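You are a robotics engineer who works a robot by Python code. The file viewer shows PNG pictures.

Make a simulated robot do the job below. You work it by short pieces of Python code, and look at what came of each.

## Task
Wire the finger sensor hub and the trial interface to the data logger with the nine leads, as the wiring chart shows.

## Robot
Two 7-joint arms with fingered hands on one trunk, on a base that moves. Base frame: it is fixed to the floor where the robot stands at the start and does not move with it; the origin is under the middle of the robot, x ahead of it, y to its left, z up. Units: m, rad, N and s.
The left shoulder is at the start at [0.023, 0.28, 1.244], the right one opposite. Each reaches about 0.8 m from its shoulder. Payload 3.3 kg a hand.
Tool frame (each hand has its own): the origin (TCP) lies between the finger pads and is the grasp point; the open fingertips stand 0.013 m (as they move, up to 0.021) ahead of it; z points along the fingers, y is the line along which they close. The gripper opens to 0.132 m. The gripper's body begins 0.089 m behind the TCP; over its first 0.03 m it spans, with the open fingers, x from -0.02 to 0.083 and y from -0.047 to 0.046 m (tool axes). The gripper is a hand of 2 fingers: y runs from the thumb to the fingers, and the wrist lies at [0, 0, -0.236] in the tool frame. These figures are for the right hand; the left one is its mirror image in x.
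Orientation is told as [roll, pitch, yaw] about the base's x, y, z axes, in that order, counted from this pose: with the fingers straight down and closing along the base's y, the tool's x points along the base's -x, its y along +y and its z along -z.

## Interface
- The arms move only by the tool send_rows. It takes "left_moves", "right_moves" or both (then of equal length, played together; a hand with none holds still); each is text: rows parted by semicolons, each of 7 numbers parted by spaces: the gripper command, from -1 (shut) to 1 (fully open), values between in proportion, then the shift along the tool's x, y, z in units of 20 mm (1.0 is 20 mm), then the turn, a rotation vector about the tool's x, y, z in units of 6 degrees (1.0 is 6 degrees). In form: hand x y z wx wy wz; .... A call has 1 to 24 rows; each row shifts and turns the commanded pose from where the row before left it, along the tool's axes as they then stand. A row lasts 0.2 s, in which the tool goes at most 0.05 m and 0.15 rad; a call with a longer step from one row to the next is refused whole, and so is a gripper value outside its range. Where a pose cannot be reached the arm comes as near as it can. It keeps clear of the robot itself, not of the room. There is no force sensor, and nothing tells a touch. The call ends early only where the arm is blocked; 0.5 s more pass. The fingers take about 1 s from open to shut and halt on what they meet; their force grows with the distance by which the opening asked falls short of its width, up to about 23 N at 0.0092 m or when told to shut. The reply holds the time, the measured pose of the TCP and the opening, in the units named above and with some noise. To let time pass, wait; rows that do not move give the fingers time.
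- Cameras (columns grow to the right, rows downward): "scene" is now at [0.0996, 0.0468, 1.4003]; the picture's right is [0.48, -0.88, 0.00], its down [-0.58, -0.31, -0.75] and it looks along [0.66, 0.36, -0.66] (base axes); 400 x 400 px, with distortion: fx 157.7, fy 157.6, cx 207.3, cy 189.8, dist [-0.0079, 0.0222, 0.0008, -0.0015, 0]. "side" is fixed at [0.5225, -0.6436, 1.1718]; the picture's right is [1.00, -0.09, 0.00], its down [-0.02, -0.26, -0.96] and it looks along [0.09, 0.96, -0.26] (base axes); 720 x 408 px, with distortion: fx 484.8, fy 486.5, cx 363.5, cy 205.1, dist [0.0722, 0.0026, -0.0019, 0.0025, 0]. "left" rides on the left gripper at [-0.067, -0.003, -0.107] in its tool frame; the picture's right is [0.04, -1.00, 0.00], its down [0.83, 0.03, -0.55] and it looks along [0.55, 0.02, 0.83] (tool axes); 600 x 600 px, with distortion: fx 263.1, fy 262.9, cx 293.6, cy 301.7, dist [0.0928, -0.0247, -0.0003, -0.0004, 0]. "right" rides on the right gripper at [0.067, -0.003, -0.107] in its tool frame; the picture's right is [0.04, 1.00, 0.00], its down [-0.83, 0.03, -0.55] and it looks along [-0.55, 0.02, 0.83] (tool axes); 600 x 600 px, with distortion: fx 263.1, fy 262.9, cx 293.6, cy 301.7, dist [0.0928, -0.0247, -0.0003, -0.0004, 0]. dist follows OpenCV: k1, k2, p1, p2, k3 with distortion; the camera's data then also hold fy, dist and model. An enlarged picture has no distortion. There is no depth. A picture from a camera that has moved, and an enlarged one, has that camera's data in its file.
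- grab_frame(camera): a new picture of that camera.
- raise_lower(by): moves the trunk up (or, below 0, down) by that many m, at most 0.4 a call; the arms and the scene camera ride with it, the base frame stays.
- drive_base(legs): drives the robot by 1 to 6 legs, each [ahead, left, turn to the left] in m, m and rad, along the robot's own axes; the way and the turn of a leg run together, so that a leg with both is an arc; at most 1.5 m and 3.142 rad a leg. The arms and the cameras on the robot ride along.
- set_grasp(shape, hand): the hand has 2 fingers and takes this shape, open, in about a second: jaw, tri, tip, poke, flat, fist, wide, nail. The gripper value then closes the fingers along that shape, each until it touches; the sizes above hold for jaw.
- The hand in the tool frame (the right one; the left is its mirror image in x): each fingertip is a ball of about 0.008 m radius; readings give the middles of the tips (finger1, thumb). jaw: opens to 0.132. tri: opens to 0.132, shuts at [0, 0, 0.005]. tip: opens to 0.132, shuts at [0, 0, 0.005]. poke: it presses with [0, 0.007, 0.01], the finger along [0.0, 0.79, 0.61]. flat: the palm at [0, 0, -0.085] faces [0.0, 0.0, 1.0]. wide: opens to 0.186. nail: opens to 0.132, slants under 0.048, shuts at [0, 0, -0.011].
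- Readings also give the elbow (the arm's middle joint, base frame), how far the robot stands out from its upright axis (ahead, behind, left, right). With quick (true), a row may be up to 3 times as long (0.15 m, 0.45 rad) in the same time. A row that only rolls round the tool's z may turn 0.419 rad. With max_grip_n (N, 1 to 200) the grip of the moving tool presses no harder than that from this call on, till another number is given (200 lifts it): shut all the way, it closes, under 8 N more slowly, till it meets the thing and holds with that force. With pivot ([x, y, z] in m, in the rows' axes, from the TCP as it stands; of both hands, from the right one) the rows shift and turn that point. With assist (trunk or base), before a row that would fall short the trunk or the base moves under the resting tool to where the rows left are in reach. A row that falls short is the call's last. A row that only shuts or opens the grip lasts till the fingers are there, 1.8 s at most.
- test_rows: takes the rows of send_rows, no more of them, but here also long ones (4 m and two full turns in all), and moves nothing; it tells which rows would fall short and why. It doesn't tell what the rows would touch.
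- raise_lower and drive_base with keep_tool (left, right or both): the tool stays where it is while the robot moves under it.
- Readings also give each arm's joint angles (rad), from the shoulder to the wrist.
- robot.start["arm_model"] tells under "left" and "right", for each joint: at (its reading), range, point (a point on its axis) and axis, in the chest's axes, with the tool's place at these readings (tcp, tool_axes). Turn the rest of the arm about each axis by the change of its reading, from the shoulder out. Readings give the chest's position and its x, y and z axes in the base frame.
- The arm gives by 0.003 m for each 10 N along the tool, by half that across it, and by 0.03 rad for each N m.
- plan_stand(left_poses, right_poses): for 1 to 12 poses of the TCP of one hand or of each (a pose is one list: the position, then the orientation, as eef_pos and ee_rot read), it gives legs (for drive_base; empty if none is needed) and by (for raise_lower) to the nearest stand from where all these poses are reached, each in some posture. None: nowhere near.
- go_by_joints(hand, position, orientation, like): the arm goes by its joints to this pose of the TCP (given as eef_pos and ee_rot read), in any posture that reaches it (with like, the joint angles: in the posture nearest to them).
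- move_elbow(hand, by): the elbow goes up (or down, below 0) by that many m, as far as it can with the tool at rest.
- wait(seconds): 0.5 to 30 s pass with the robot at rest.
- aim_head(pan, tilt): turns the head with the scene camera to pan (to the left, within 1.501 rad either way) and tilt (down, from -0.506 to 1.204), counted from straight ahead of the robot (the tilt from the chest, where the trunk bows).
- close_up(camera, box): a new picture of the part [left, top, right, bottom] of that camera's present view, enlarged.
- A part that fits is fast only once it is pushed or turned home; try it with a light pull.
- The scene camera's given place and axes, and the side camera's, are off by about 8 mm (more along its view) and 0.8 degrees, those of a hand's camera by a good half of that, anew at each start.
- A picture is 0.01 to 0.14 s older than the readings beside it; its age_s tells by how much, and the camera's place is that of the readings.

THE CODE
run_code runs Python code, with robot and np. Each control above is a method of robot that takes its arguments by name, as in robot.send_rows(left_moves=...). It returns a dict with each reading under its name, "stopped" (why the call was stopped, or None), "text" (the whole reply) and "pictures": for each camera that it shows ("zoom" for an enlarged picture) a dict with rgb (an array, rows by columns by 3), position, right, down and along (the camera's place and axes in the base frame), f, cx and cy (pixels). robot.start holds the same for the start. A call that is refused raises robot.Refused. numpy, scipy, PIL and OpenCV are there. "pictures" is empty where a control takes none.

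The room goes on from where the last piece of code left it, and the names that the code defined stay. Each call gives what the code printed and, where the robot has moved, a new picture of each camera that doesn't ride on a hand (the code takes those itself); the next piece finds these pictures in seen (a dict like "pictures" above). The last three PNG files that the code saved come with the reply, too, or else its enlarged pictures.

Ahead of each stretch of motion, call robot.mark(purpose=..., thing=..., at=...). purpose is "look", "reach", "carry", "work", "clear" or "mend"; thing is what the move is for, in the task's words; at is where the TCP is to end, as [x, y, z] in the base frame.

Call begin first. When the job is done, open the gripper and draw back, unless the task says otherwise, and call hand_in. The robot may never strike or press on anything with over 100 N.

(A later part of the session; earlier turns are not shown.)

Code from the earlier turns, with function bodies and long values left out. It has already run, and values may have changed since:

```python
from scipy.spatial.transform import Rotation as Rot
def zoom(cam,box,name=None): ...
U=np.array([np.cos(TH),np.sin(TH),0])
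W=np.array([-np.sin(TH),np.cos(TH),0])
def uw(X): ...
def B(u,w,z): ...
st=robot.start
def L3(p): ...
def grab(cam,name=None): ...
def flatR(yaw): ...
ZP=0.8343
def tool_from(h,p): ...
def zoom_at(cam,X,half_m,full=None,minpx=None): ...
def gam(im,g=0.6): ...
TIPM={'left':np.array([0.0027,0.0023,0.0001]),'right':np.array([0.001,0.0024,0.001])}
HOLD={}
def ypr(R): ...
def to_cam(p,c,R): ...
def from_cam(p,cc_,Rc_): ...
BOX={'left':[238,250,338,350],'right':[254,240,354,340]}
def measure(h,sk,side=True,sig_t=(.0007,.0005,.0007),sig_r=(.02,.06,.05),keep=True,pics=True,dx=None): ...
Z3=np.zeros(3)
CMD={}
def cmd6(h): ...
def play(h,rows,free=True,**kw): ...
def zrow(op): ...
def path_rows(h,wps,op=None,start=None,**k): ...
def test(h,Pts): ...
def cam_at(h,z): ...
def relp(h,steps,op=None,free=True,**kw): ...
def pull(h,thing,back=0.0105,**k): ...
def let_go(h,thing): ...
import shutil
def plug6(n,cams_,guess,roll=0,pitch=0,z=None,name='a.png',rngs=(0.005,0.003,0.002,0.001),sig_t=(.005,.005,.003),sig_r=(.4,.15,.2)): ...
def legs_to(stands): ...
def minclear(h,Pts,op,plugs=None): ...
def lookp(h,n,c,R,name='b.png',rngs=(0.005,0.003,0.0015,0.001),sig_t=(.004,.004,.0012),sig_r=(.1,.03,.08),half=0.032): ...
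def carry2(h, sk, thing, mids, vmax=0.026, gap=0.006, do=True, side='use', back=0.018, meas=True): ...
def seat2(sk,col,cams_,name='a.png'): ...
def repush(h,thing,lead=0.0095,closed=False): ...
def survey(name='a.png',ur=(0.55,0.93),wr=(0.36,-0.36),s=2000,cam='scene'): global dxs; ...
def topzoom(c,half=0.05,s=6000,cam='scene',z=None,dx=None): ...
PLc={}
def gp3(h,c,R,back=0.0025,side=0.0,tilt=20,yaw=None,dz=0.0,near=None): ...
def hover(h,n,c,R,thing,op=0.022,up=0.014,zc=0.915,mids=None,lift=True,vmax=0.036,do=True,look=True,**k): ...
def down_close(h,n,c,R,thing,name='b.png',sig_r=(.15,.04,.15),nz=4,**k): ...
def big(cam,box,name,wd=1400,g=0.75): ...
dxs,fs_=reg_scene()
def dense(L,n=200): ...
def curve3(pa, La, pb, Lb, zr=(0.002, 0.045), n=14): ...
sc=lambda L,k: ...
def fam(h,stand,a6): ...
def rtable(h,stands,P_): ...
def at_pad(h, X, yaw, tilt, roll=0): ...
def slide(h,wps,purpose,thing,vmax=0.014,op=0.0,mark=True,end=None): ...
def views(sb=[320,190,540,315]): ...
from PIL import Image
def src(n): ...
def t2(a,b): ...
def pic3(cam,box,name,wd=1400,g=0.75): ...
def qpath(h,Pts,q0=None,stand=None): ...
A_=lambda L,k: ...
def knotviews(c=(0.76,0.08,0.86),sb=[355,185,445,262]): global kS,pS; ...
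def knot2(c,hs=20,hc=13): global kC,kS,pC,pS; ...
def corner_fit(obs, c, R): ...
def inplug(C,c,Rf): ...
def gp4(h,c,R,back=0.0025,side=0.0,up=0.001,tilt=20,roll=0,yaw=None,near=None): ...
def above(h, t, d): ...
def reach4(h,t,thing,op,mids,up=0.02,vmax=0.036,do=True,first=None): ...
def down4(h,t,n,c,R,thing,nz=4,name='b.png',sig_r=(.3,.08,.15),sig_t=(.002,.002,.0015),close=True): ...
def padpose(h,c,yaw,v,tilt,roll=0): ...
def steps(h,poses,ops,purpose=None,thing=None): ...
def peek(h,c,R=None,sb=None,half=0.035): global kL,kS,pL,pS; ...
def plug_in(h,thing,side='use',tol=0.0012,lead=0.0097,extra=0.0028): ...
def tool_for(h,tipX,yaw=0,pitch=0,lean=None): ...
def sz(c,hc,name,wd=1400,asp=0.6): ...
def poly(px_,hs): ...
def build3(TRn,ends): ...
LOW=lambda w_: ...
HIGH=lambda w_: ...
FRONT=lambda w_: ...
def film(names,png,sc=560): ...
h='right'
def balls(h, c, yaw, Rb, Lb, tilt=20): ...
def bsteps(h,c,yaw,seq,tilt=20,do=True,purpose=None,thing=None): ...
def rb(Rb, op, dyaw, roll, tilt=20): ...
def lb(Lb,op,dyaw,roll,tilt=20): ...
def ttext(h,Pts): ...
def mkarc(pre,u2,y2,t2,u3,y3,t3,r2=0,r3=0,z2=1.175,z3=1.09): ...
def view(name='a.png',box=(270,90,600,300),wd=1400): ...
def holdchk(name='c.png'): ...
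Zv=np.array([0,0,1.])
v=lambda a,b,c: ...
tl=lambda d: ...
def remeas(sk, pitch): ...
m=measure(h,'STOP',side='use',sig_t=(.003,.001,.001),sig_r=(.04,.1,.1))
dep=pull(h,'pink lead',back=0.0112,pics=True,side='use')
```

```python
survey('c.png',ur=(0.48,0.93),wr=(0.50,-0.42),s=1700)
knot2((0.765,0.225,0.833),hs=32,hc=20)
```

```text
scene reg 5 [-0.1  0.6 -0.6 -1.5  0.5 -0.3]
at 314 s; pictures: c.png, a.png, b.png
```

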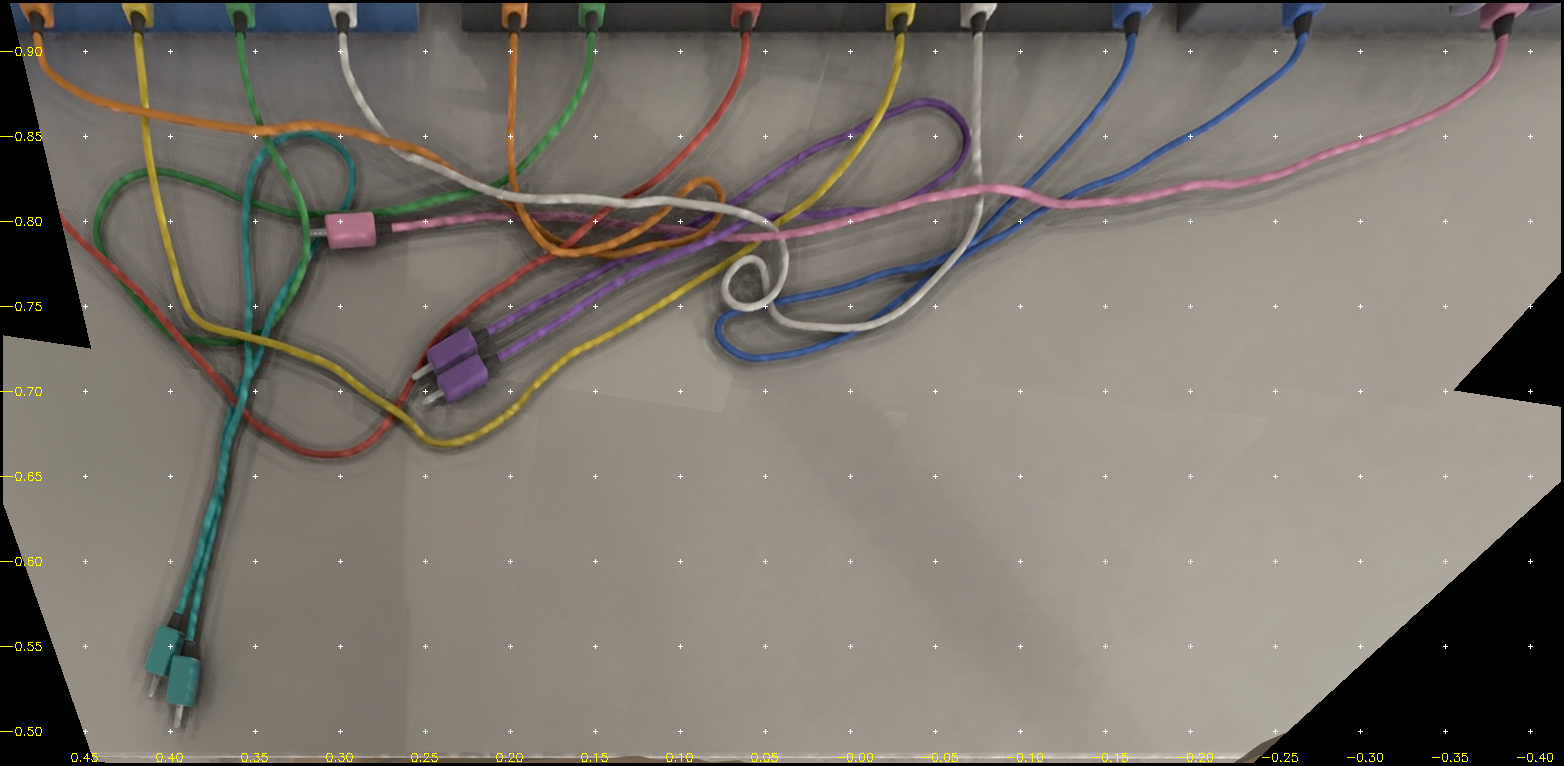

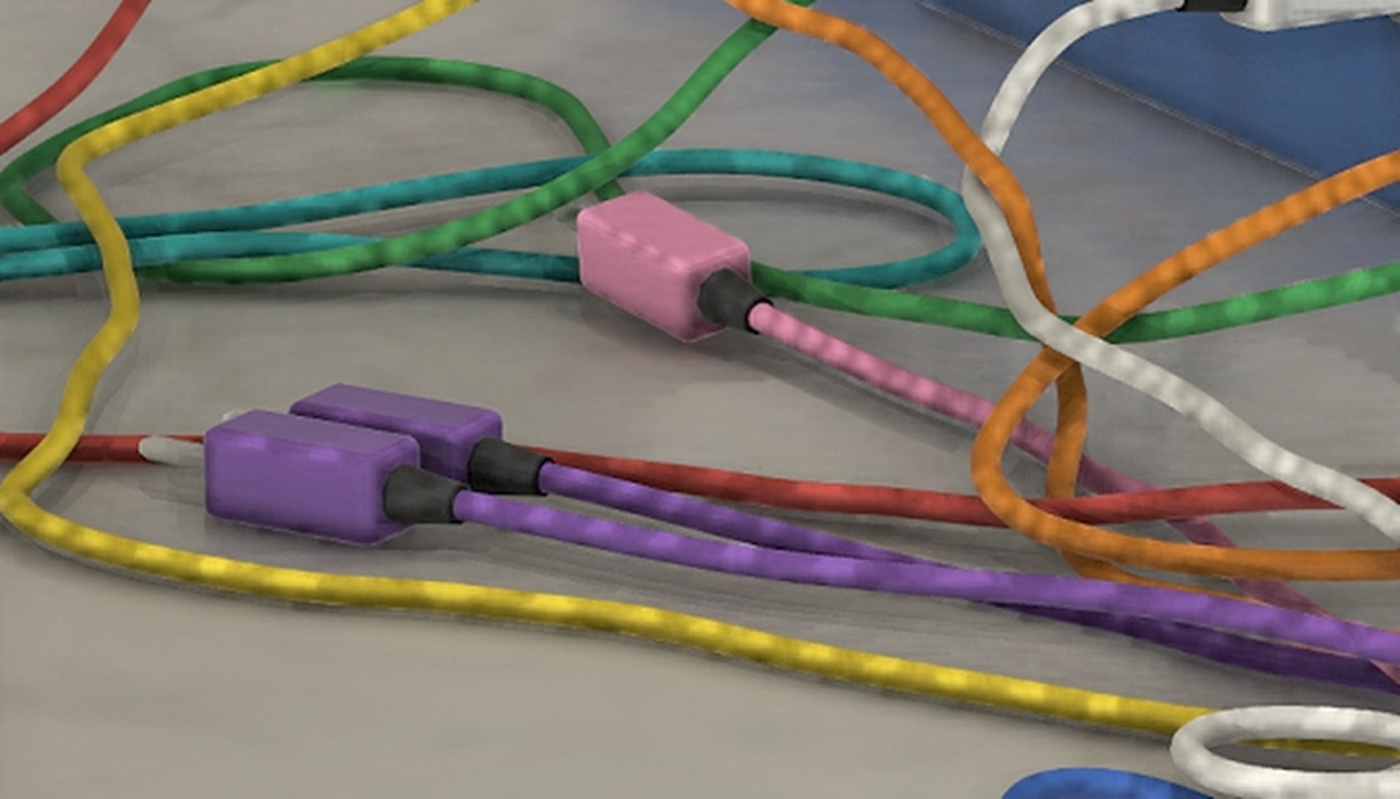

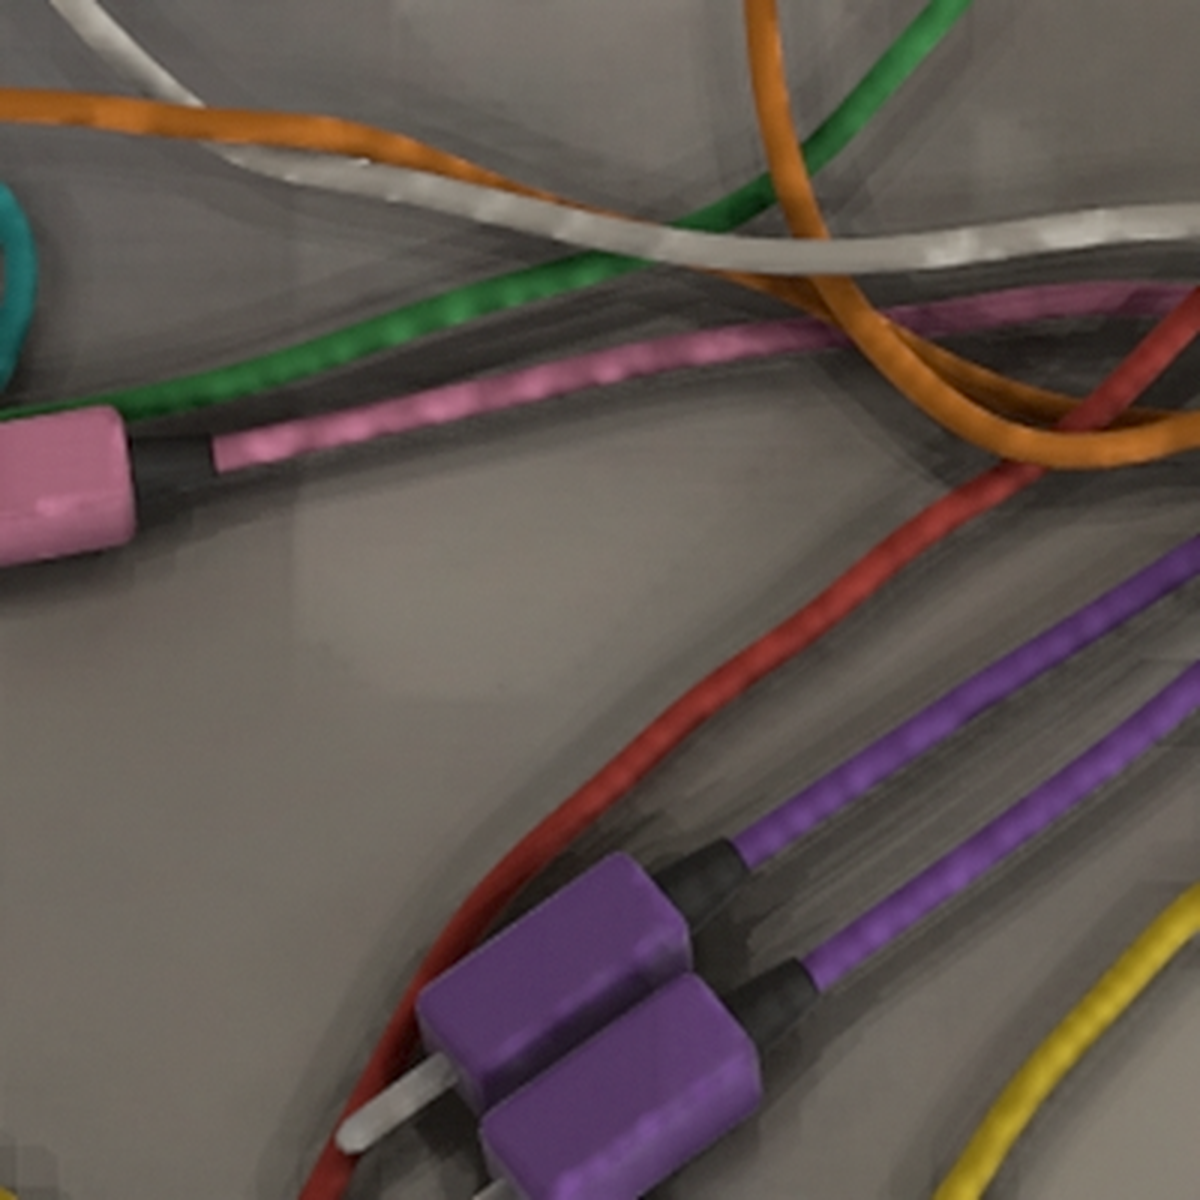

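```python
knot2((0.795,0.085,0.836),hs=36,hc=20); shutil.copy('a.png','c.png')
z=zoom_at('scene',B(0.79,0.31,0.835),0.05); Image.fromarray(gam(z['rgb'],0.75)).resize((1000,1000),Image.LANCZOS).save('a.png')
```

```text
at 314 s; pictures: b.png, c.png, a.png
```

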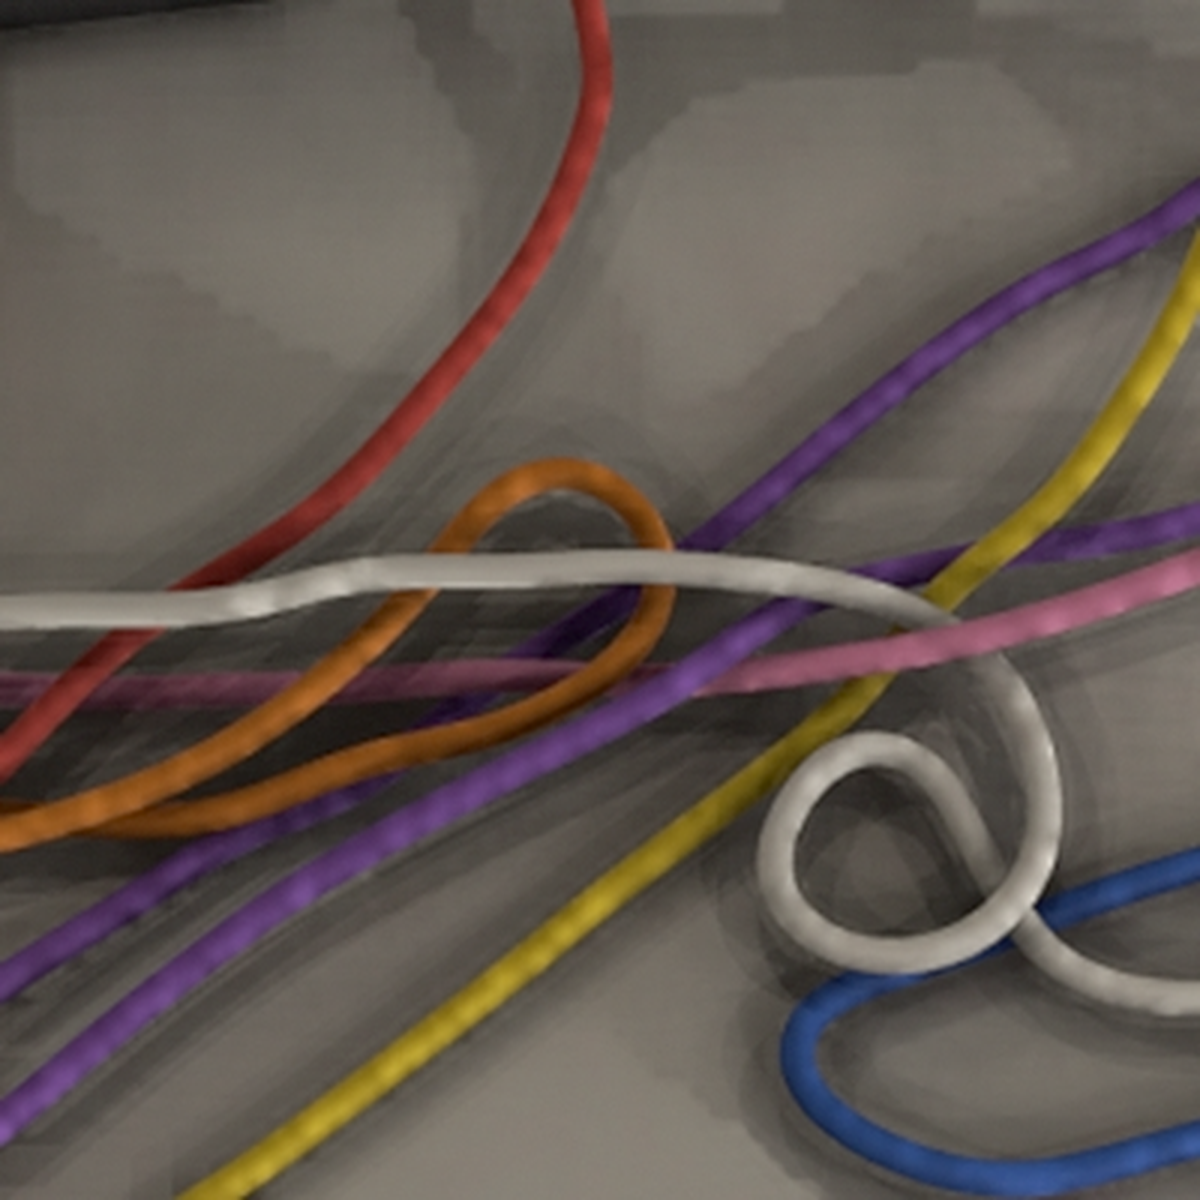

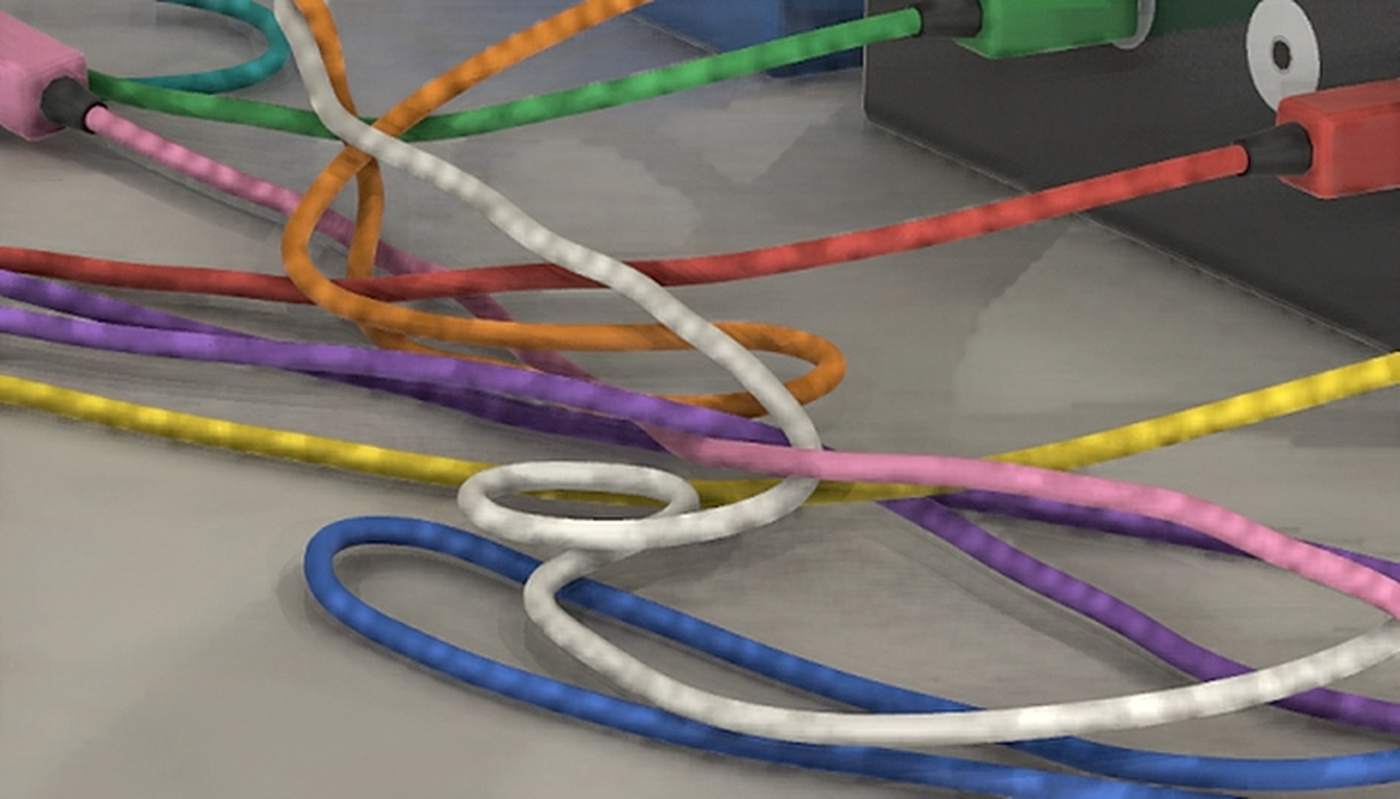

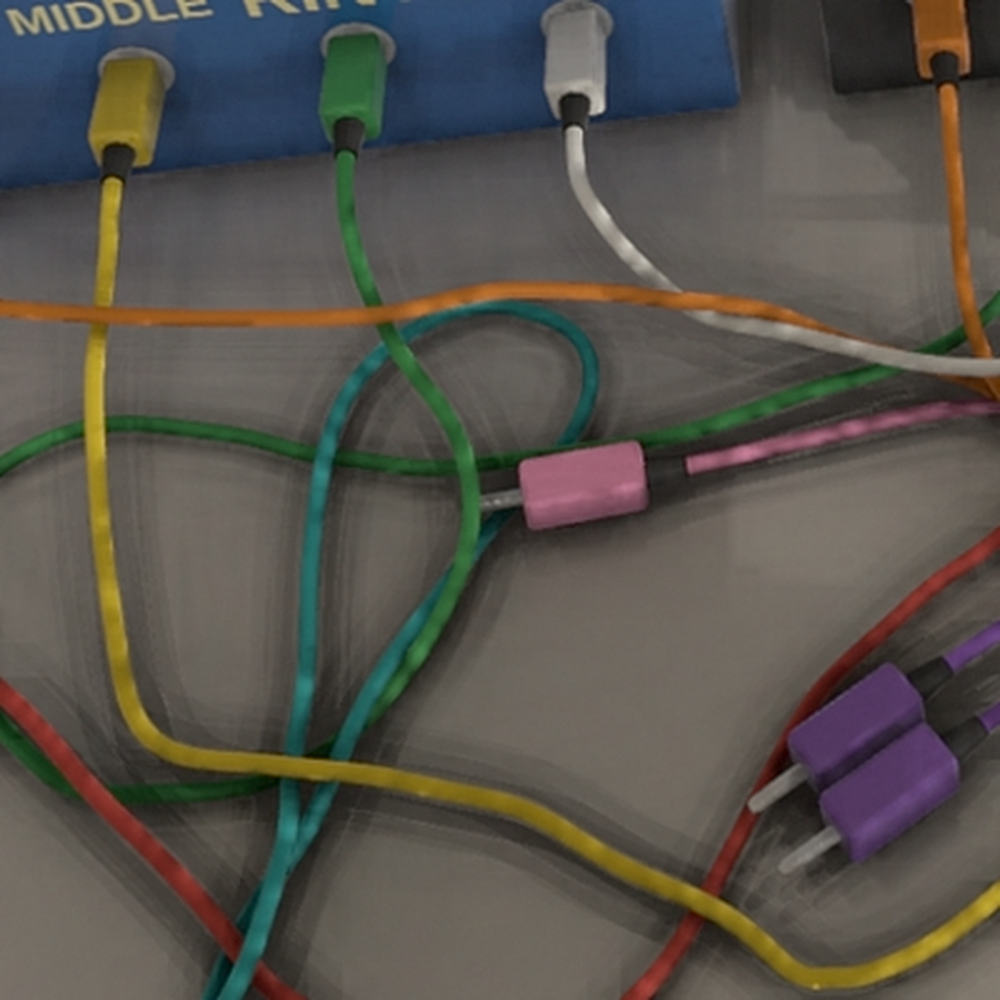

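```python
PLc['P1']=plug6('P1',[('scene',dxs),('side',None)],(0.706,0.2285,120),name='a.png')
PLc['P2']=plug6('P2',[('scene',dxs),('side',None)],(0.7215,0.234,121),name='b.png')
PLc['K2']=plug6('K2',[('scene',dxs),('side',None)],(0.791,0.292,92),pitch=8,z=ZP+0.003,name='c.png')
c1,R1=PLc['P1']; print((R1.T@(PLc['P2'][0]-c1)*1000).round(1))
```

```text
P1 [0.7063 0.2281 0.8313] dz -0.2 ypr [121.2  -0.2  -0.6] [102, 100]
P2 [0.7216 0.234  0.8312] dz -0.4 ypr [121.6   0.4   2.8] [100, 73]
K2 [0.792  0.2932 0.8333] dz 1.7 ypr [97.9  5.2 -6. ] [160, 135]
[ -2.9 -16.2  -0.3]
at 314 s; pictures: a.png, b.png, c.png
```

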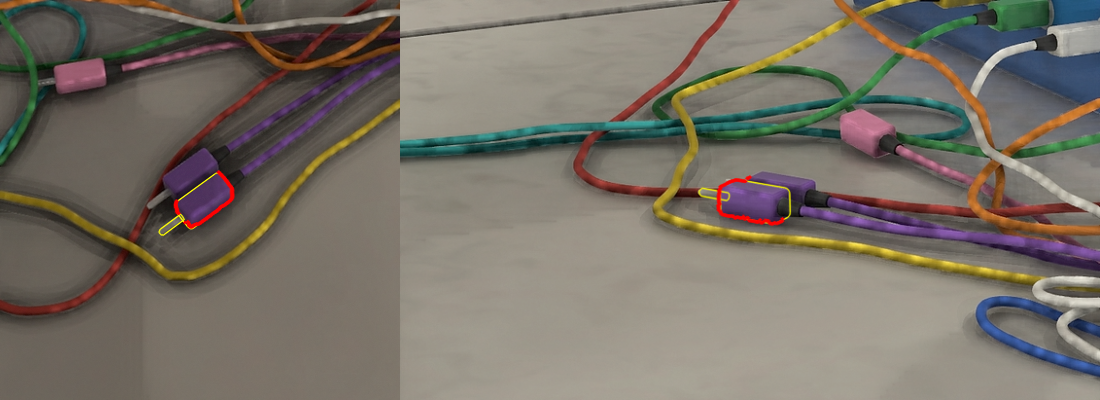

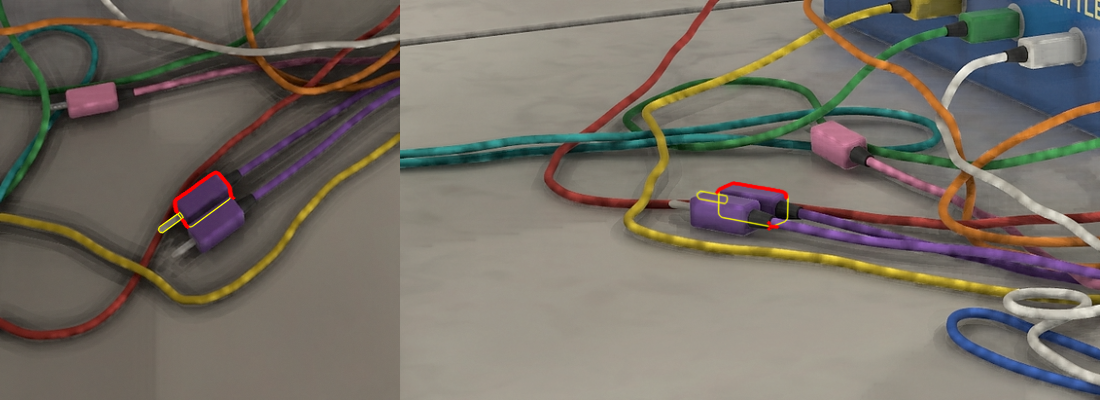

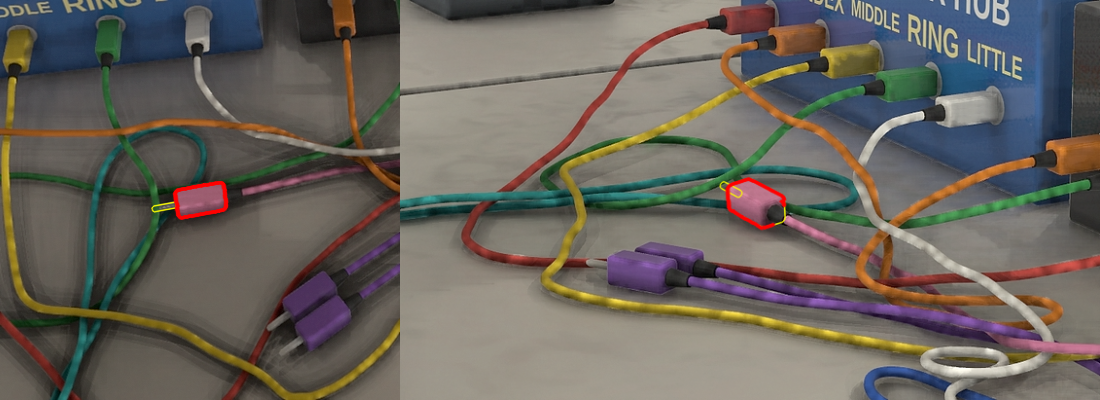

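```python
TL=28
hov,oph=balls(h,c1,121.2,*rb((-3,-11,30),0.026,0,0,tilt=TL),tilt=TL); print(hov.round(3),oph)
a=cmd6(h)
def back_path(hov,r1,r2,t1,t2,z1,z2,u1=0.79,u2=0.745,y1=12,y2=58):
    return [a+[-0.010,0,0.028,0,1,0],np.r_[u1,-0.20,z1,y1,t1,r1],np.r_[u2,0.04,z2,y2,t2,r2],np.r_[hov[0],hov[1]-0.02,hov[2]+0.035,hov[3]-8,hov[4],2],hov]
for prm in [(0,0,25,30,0.96,0.96),(12,10,25,30,0.96,0.96),(22,18,30,35,0.98,0.98),(28,22,38,40,1.0,1.0)]:
    rows,Pts=path_rows(h,back_path(hov,*prm),0.026,vmax=0.04); print(prm,len(rows),minclear(h,Pts[1:],0.026),ttext(h,Pts)[:200].replace('\n',' '))
```

```text
[  0.703   0.221   0.862 121.2    28.      0.   ] 0.026
(0, 0, 25, 30, 0.96, 0.96) 22 {'box': 20.4, 'STOP': 18.6} right hand would fall short: row 20, 21, 22 (row 20: joint 1, 2 at its end (1 is at the shoulder); short by 0.007 m and 0.035 rad; another posture of the arm reaches the last pose; with assist the rob
(12, 10, 25, 30, 0.96, 0.96) 22 {'box': 20.4, 'STOP': 18.5} every row is in reach right fingertips at the last pose, as now bent (base frame): [[0.554, 0.456, 0.858], [0.577, 0.487, 0.859]]
(22, 18, 30, 35, 0.98, 0.98) 23 {'box': 19.6, 'STOP': 19.0} every row is in reach right fingertips at the last pose, as now bent (base frame): [[0.554, 0.456, 0.858], [0.578, 0.487, 0.859]]
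(28, 22, 38, 40, 1.0, 1.0) 23 {'box': 19.7} every row is in reach right fingertips at the last pose, as now bent (base frame): [[0.554, 0.456, 0.858], [0.577, 0.487, 0.859]]
at 314 s; pictures: scene, side
```

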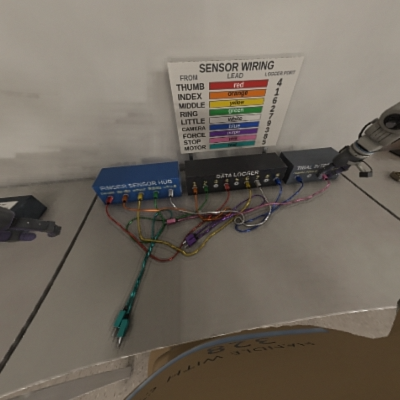

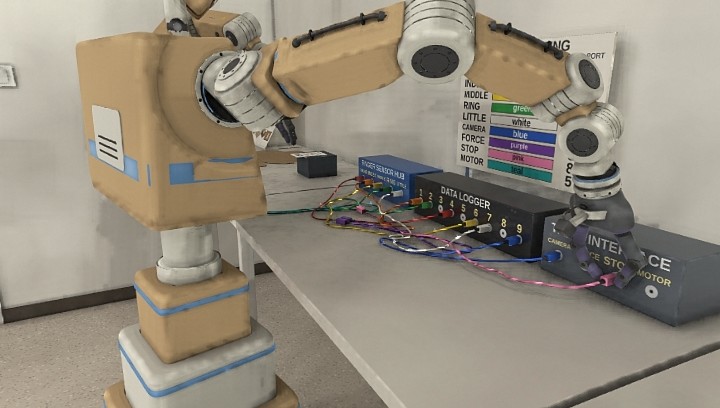

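```python
hov,oph=balls(h,c1,121.2,*rb((-3,-11,25),0.026,0,0,tilt=TL),tilt=TL)
rows,Pts=path_rows(h,back_path(hov,22,18,30,35,0.98,0.98),0.026,vmax=0.04)
if test(h,Pts):
    robot.mark(purpose='reach',thing='purple lead',at=L3(B(*padpose(h,c1,121.2,(-3,0,0),TL)[:3]))); play(h,rows+[zrow(0.026)])
    c1h,R1h=lookp(h,'P1',c1,R1,name='c.png',sig_t=(.003,.003,.0005)); c2h,R2h=lookp(h,'P2',PLc['P2'][0]+c1h-c1,PLc['P2'][1],name=None,sig_t=(.002,.002,.0005))
    print((R1h.T@(c2h-c1h)*1000).round(1)); peek(h,c1h,R1h,half=0.045)
```

```text
right 24 rows t 319.2 cmd [  0.7022   0.2213   0.8573 121.2832  28.0297  -0.0433] seen-cmd [-1.4  1.8  1.3] grip 0.0273 q [1.58, 0.476, -1.545, 1.813, -1.169, 0.229, -0.531]
plug [0.7068 0.2229 0.8299] moved [ 0.5 -5.2 -1.5] dz -1.7 ypr [120.8  -0.1   0.2] 137
plug [0.7218 0.229  0.8297] moved [-0.3  0.2 -0. ] dz -1.9 ypr [121.2   0.2  -1. ] 136
[ -2.5 -16.   -0.1]
at 319 s; pictures: scene, side, c.png, a.png, b.png
```

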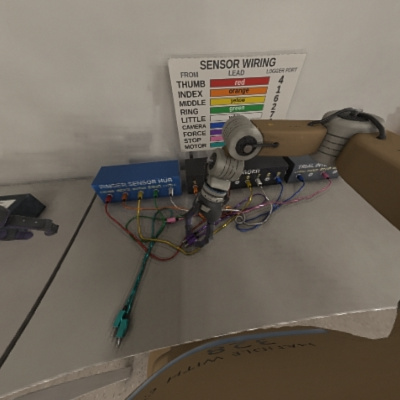

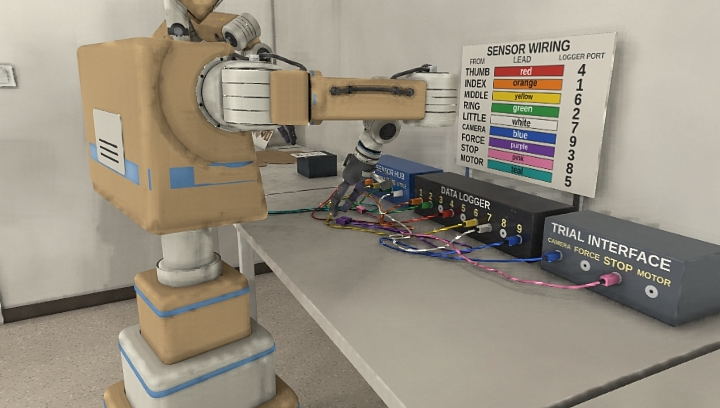

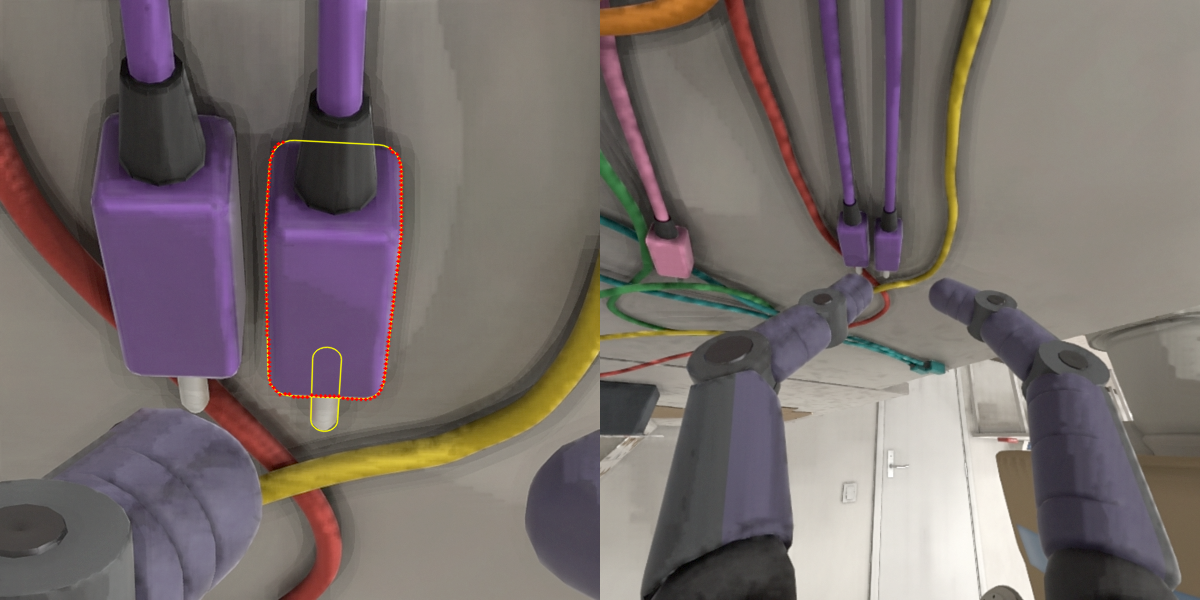

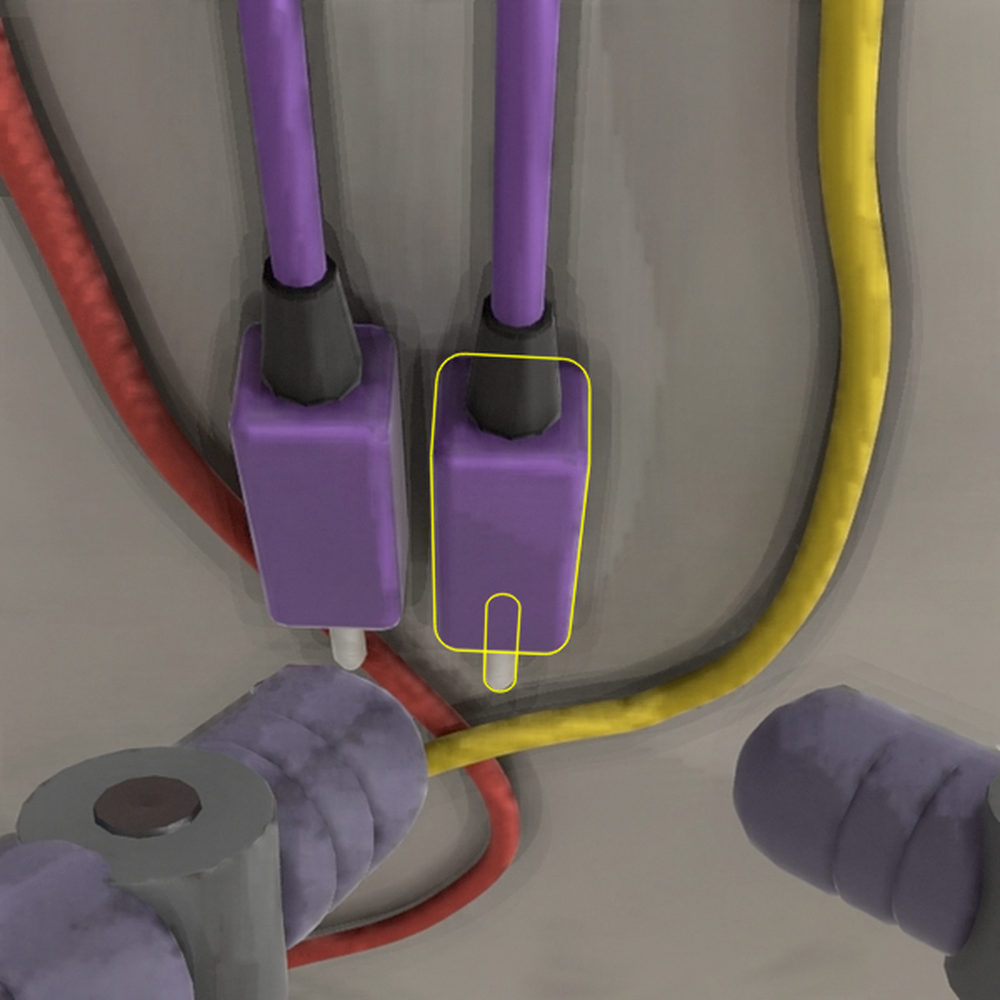

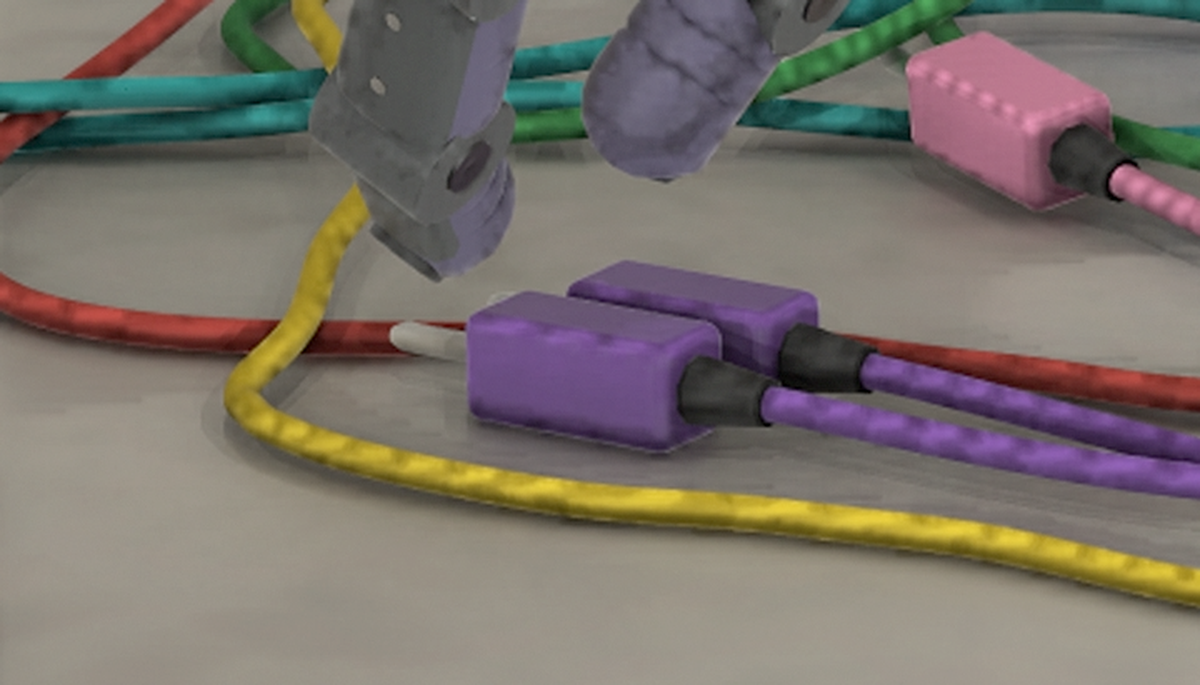

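```python
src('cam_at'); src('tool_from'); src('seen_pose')
T_=[tool_from(h,grab(h)) for i in range(6)]
print(np.array([uw(t_[0]-CMD[h][0])*1000 for t_ in T_]).round(1))
print(np.array([np.degrees(Rot.from_matrix(t_[1]@CMD[h][1].T).as_rotvec()) for t_ in T_]).round(2))
print(st['right_fingertips'])
```

```text
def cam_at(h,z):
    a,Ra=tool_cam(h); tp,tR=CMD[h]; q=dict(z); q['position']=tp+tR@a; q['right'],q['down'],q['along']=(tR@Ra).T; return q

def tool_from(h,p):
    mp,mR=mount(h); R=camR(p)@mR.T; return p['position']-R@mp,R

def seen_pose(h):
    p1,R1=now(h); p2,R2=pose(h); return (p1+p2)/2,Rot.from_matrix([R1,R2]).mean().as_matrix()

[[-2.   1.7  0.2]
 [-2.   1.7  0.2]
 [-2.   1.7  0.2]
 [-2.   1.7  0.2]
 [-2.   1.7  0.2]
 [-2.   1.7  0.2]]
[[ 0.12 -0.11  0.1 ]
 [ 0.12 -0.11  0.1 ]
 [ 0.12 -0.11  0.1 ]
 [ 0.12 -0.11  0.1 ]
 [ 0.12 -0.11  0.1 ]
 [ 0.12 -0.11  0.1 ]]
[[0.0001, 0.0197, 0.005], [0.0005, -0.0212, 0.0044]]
at 319 s; pictures: none, as the robot has not moved
```

```python
c1m=c1h+np.array([0,0,0.0015])+flatR(np.radians(120.8))@np.array([0.002,0.0003,0])
o=0.026; RB=lambda x,y,z,o_=o:rb((x,y,z),o_,0,0,tilt=TL)
seq=[RB(-2,-12,16.5),RB(-2,-12,13.5),RB(-2,-13,13.4),RB(-2,-18,13.4),RB(-2,-23.5,13.4),RB(-2,-27.5,13.4)]
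bsteps(h,c1m,120.8,seq,tilt=TL)
c1h,R1h=lookp(h,'P1',c1h,R1h,name=None,sig_t=(.003,.003,.0005)); peek(h,c1h,R1h,half=0.045)
```

```text
[[  0.7021   0.2186   0.8484 120.8     28.       0.       0.026 ]
 [  0.7021   0.2186   0.8454 120.8     28.       0.       0.026 ]
 [  0.703    0.2191   0.8453 120.8     28.       0.       0.026 ]
 [  0.7073   0.2216   0.8453 120.8     28.       0.       0.026 ]
 [  0.712    0.2244   0.8453 120.8     28.       0.       0.026 ]
 [  0.7154   0.2265   0.8453 120.8     28.       0.       0.026 ]]
right 6 rows t 320.9 cmd [  0.7152   0.2267   0.8454 120.807   28.0202   0.0076] seen-cmd [-0.9  0.6  0.2] grip 0.0267 q [1.562, 0.45, -1.566, 1.726, -1.157, 0.232, -0.588]
plug [0.7052 0.2249 0.8296] moved [-1.5  2.  -0.2] dz -2.0 ypr [121.9  -0.    5.5] 136
at 321 s; pictures: scene, side, a.png, b.png
```

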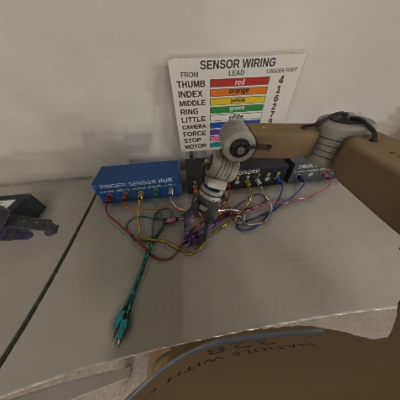

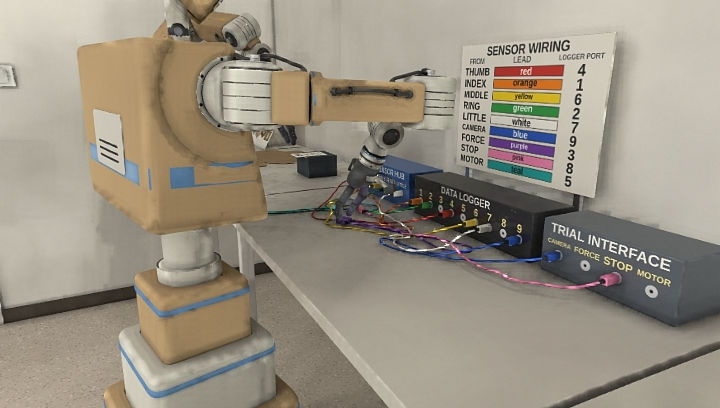

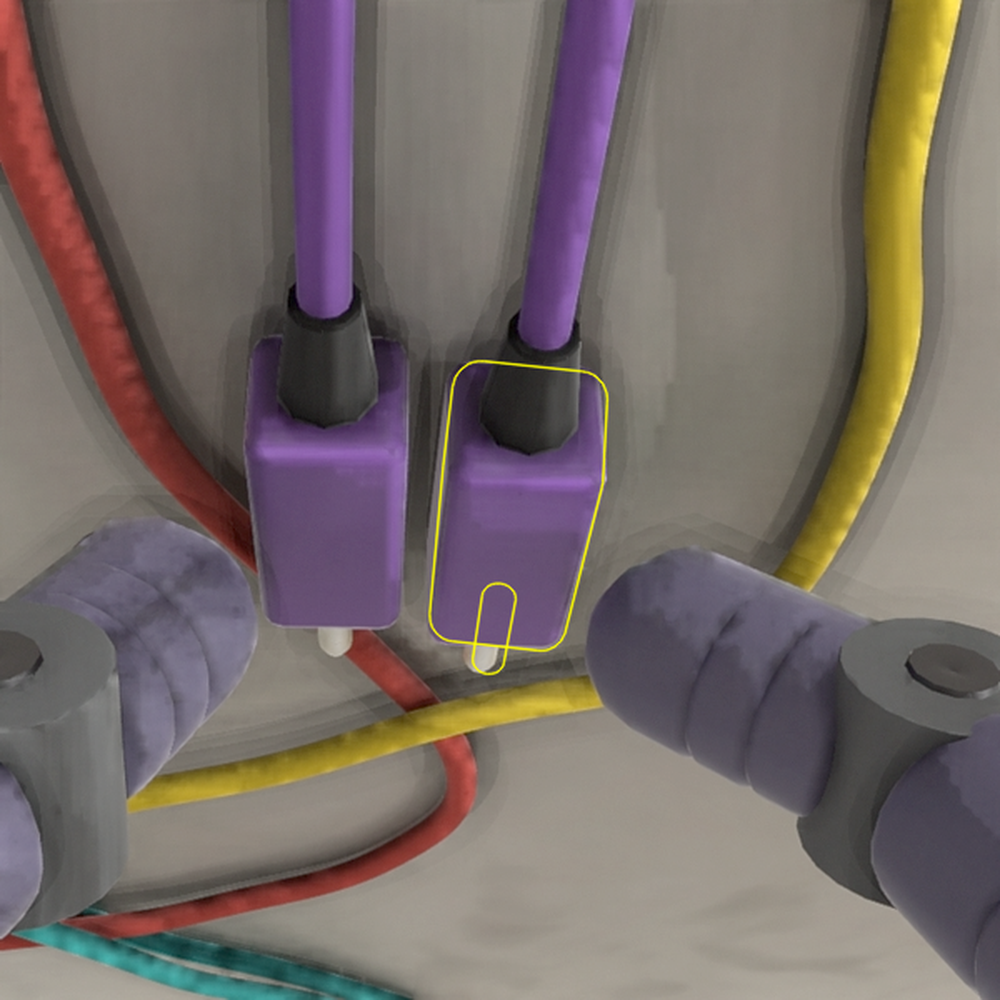

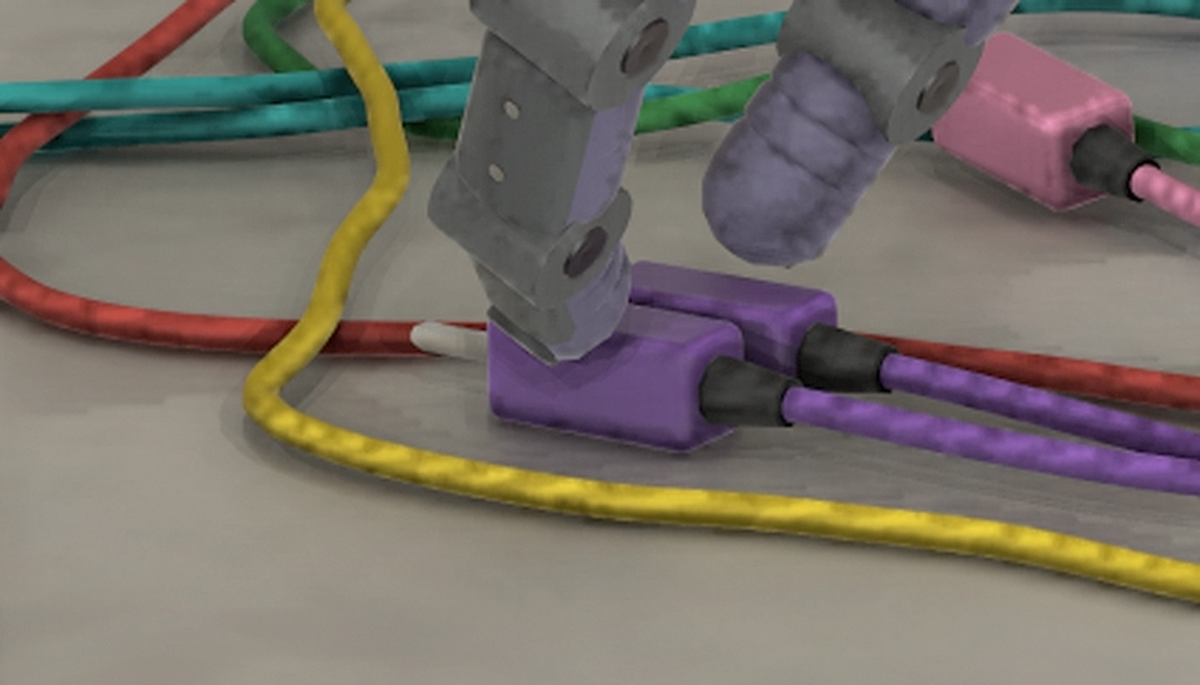

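```python
c1m=np.r_[c1h[:2],ZP]+flatR(np.radians(120.8))@np.array([0.0015,0.0,0])
seq=[RB(-2,-18,14),RB(-2,-10.5,13.8),RB(-2,-10.5,11.2),RB(-2,-12,11.1),RB(-2,-17,11.1),RB(-2,-22,11.1),RB(-2,-26,11.1)]
bsteps(h,c1m,120.8,seq,tilt=TL)
c1h,R1h=lookp(h,'P1',c1h,R1,name=None,sig_t=(.003,.003,.0005)); peek(h,c1h,R1h,half=0.045)
```

```text
[[  0.7063   0.2233   0.8459 120.8     28.       0.       0.026 ]
 [  0.6998   0.2195   0.8457 120.8     28.       0.       0.026 ]
 [  0.6998   0.2195   0.8431 120.8     28.       0.       0.026 ]
 [  0.7011   0.2203   0.843  120.8     28.       0.       0.026 ]
 [  0.7054   0.2228   0.843  120.8     28.       0.       0.026 ]
 [  0.7097   0.2254   0.843  120.8     28.       0.       0.026 ]
 [  0.7131   0.2274   0.843  120.8     28.       0.       0.026 ]]
right 7 rows t 322.7 cmd [  0.713    0.2273   0.8431 120.8098  28.0212   0.0376] seen-cmd [-0.5 -0.6  0.2] grip 0.0274 q [1.555, 0.45, -1.562, 1.73, -1.157, 0.223, -0.586]
plug [0.7055 0.2199 0.8313] moved [ 0.3 -5.   1.7] dz -0.2 ypr [125.9   4.5 -15.9] 74
at 323 s; pictures: scene, side, a.png, b.png
```

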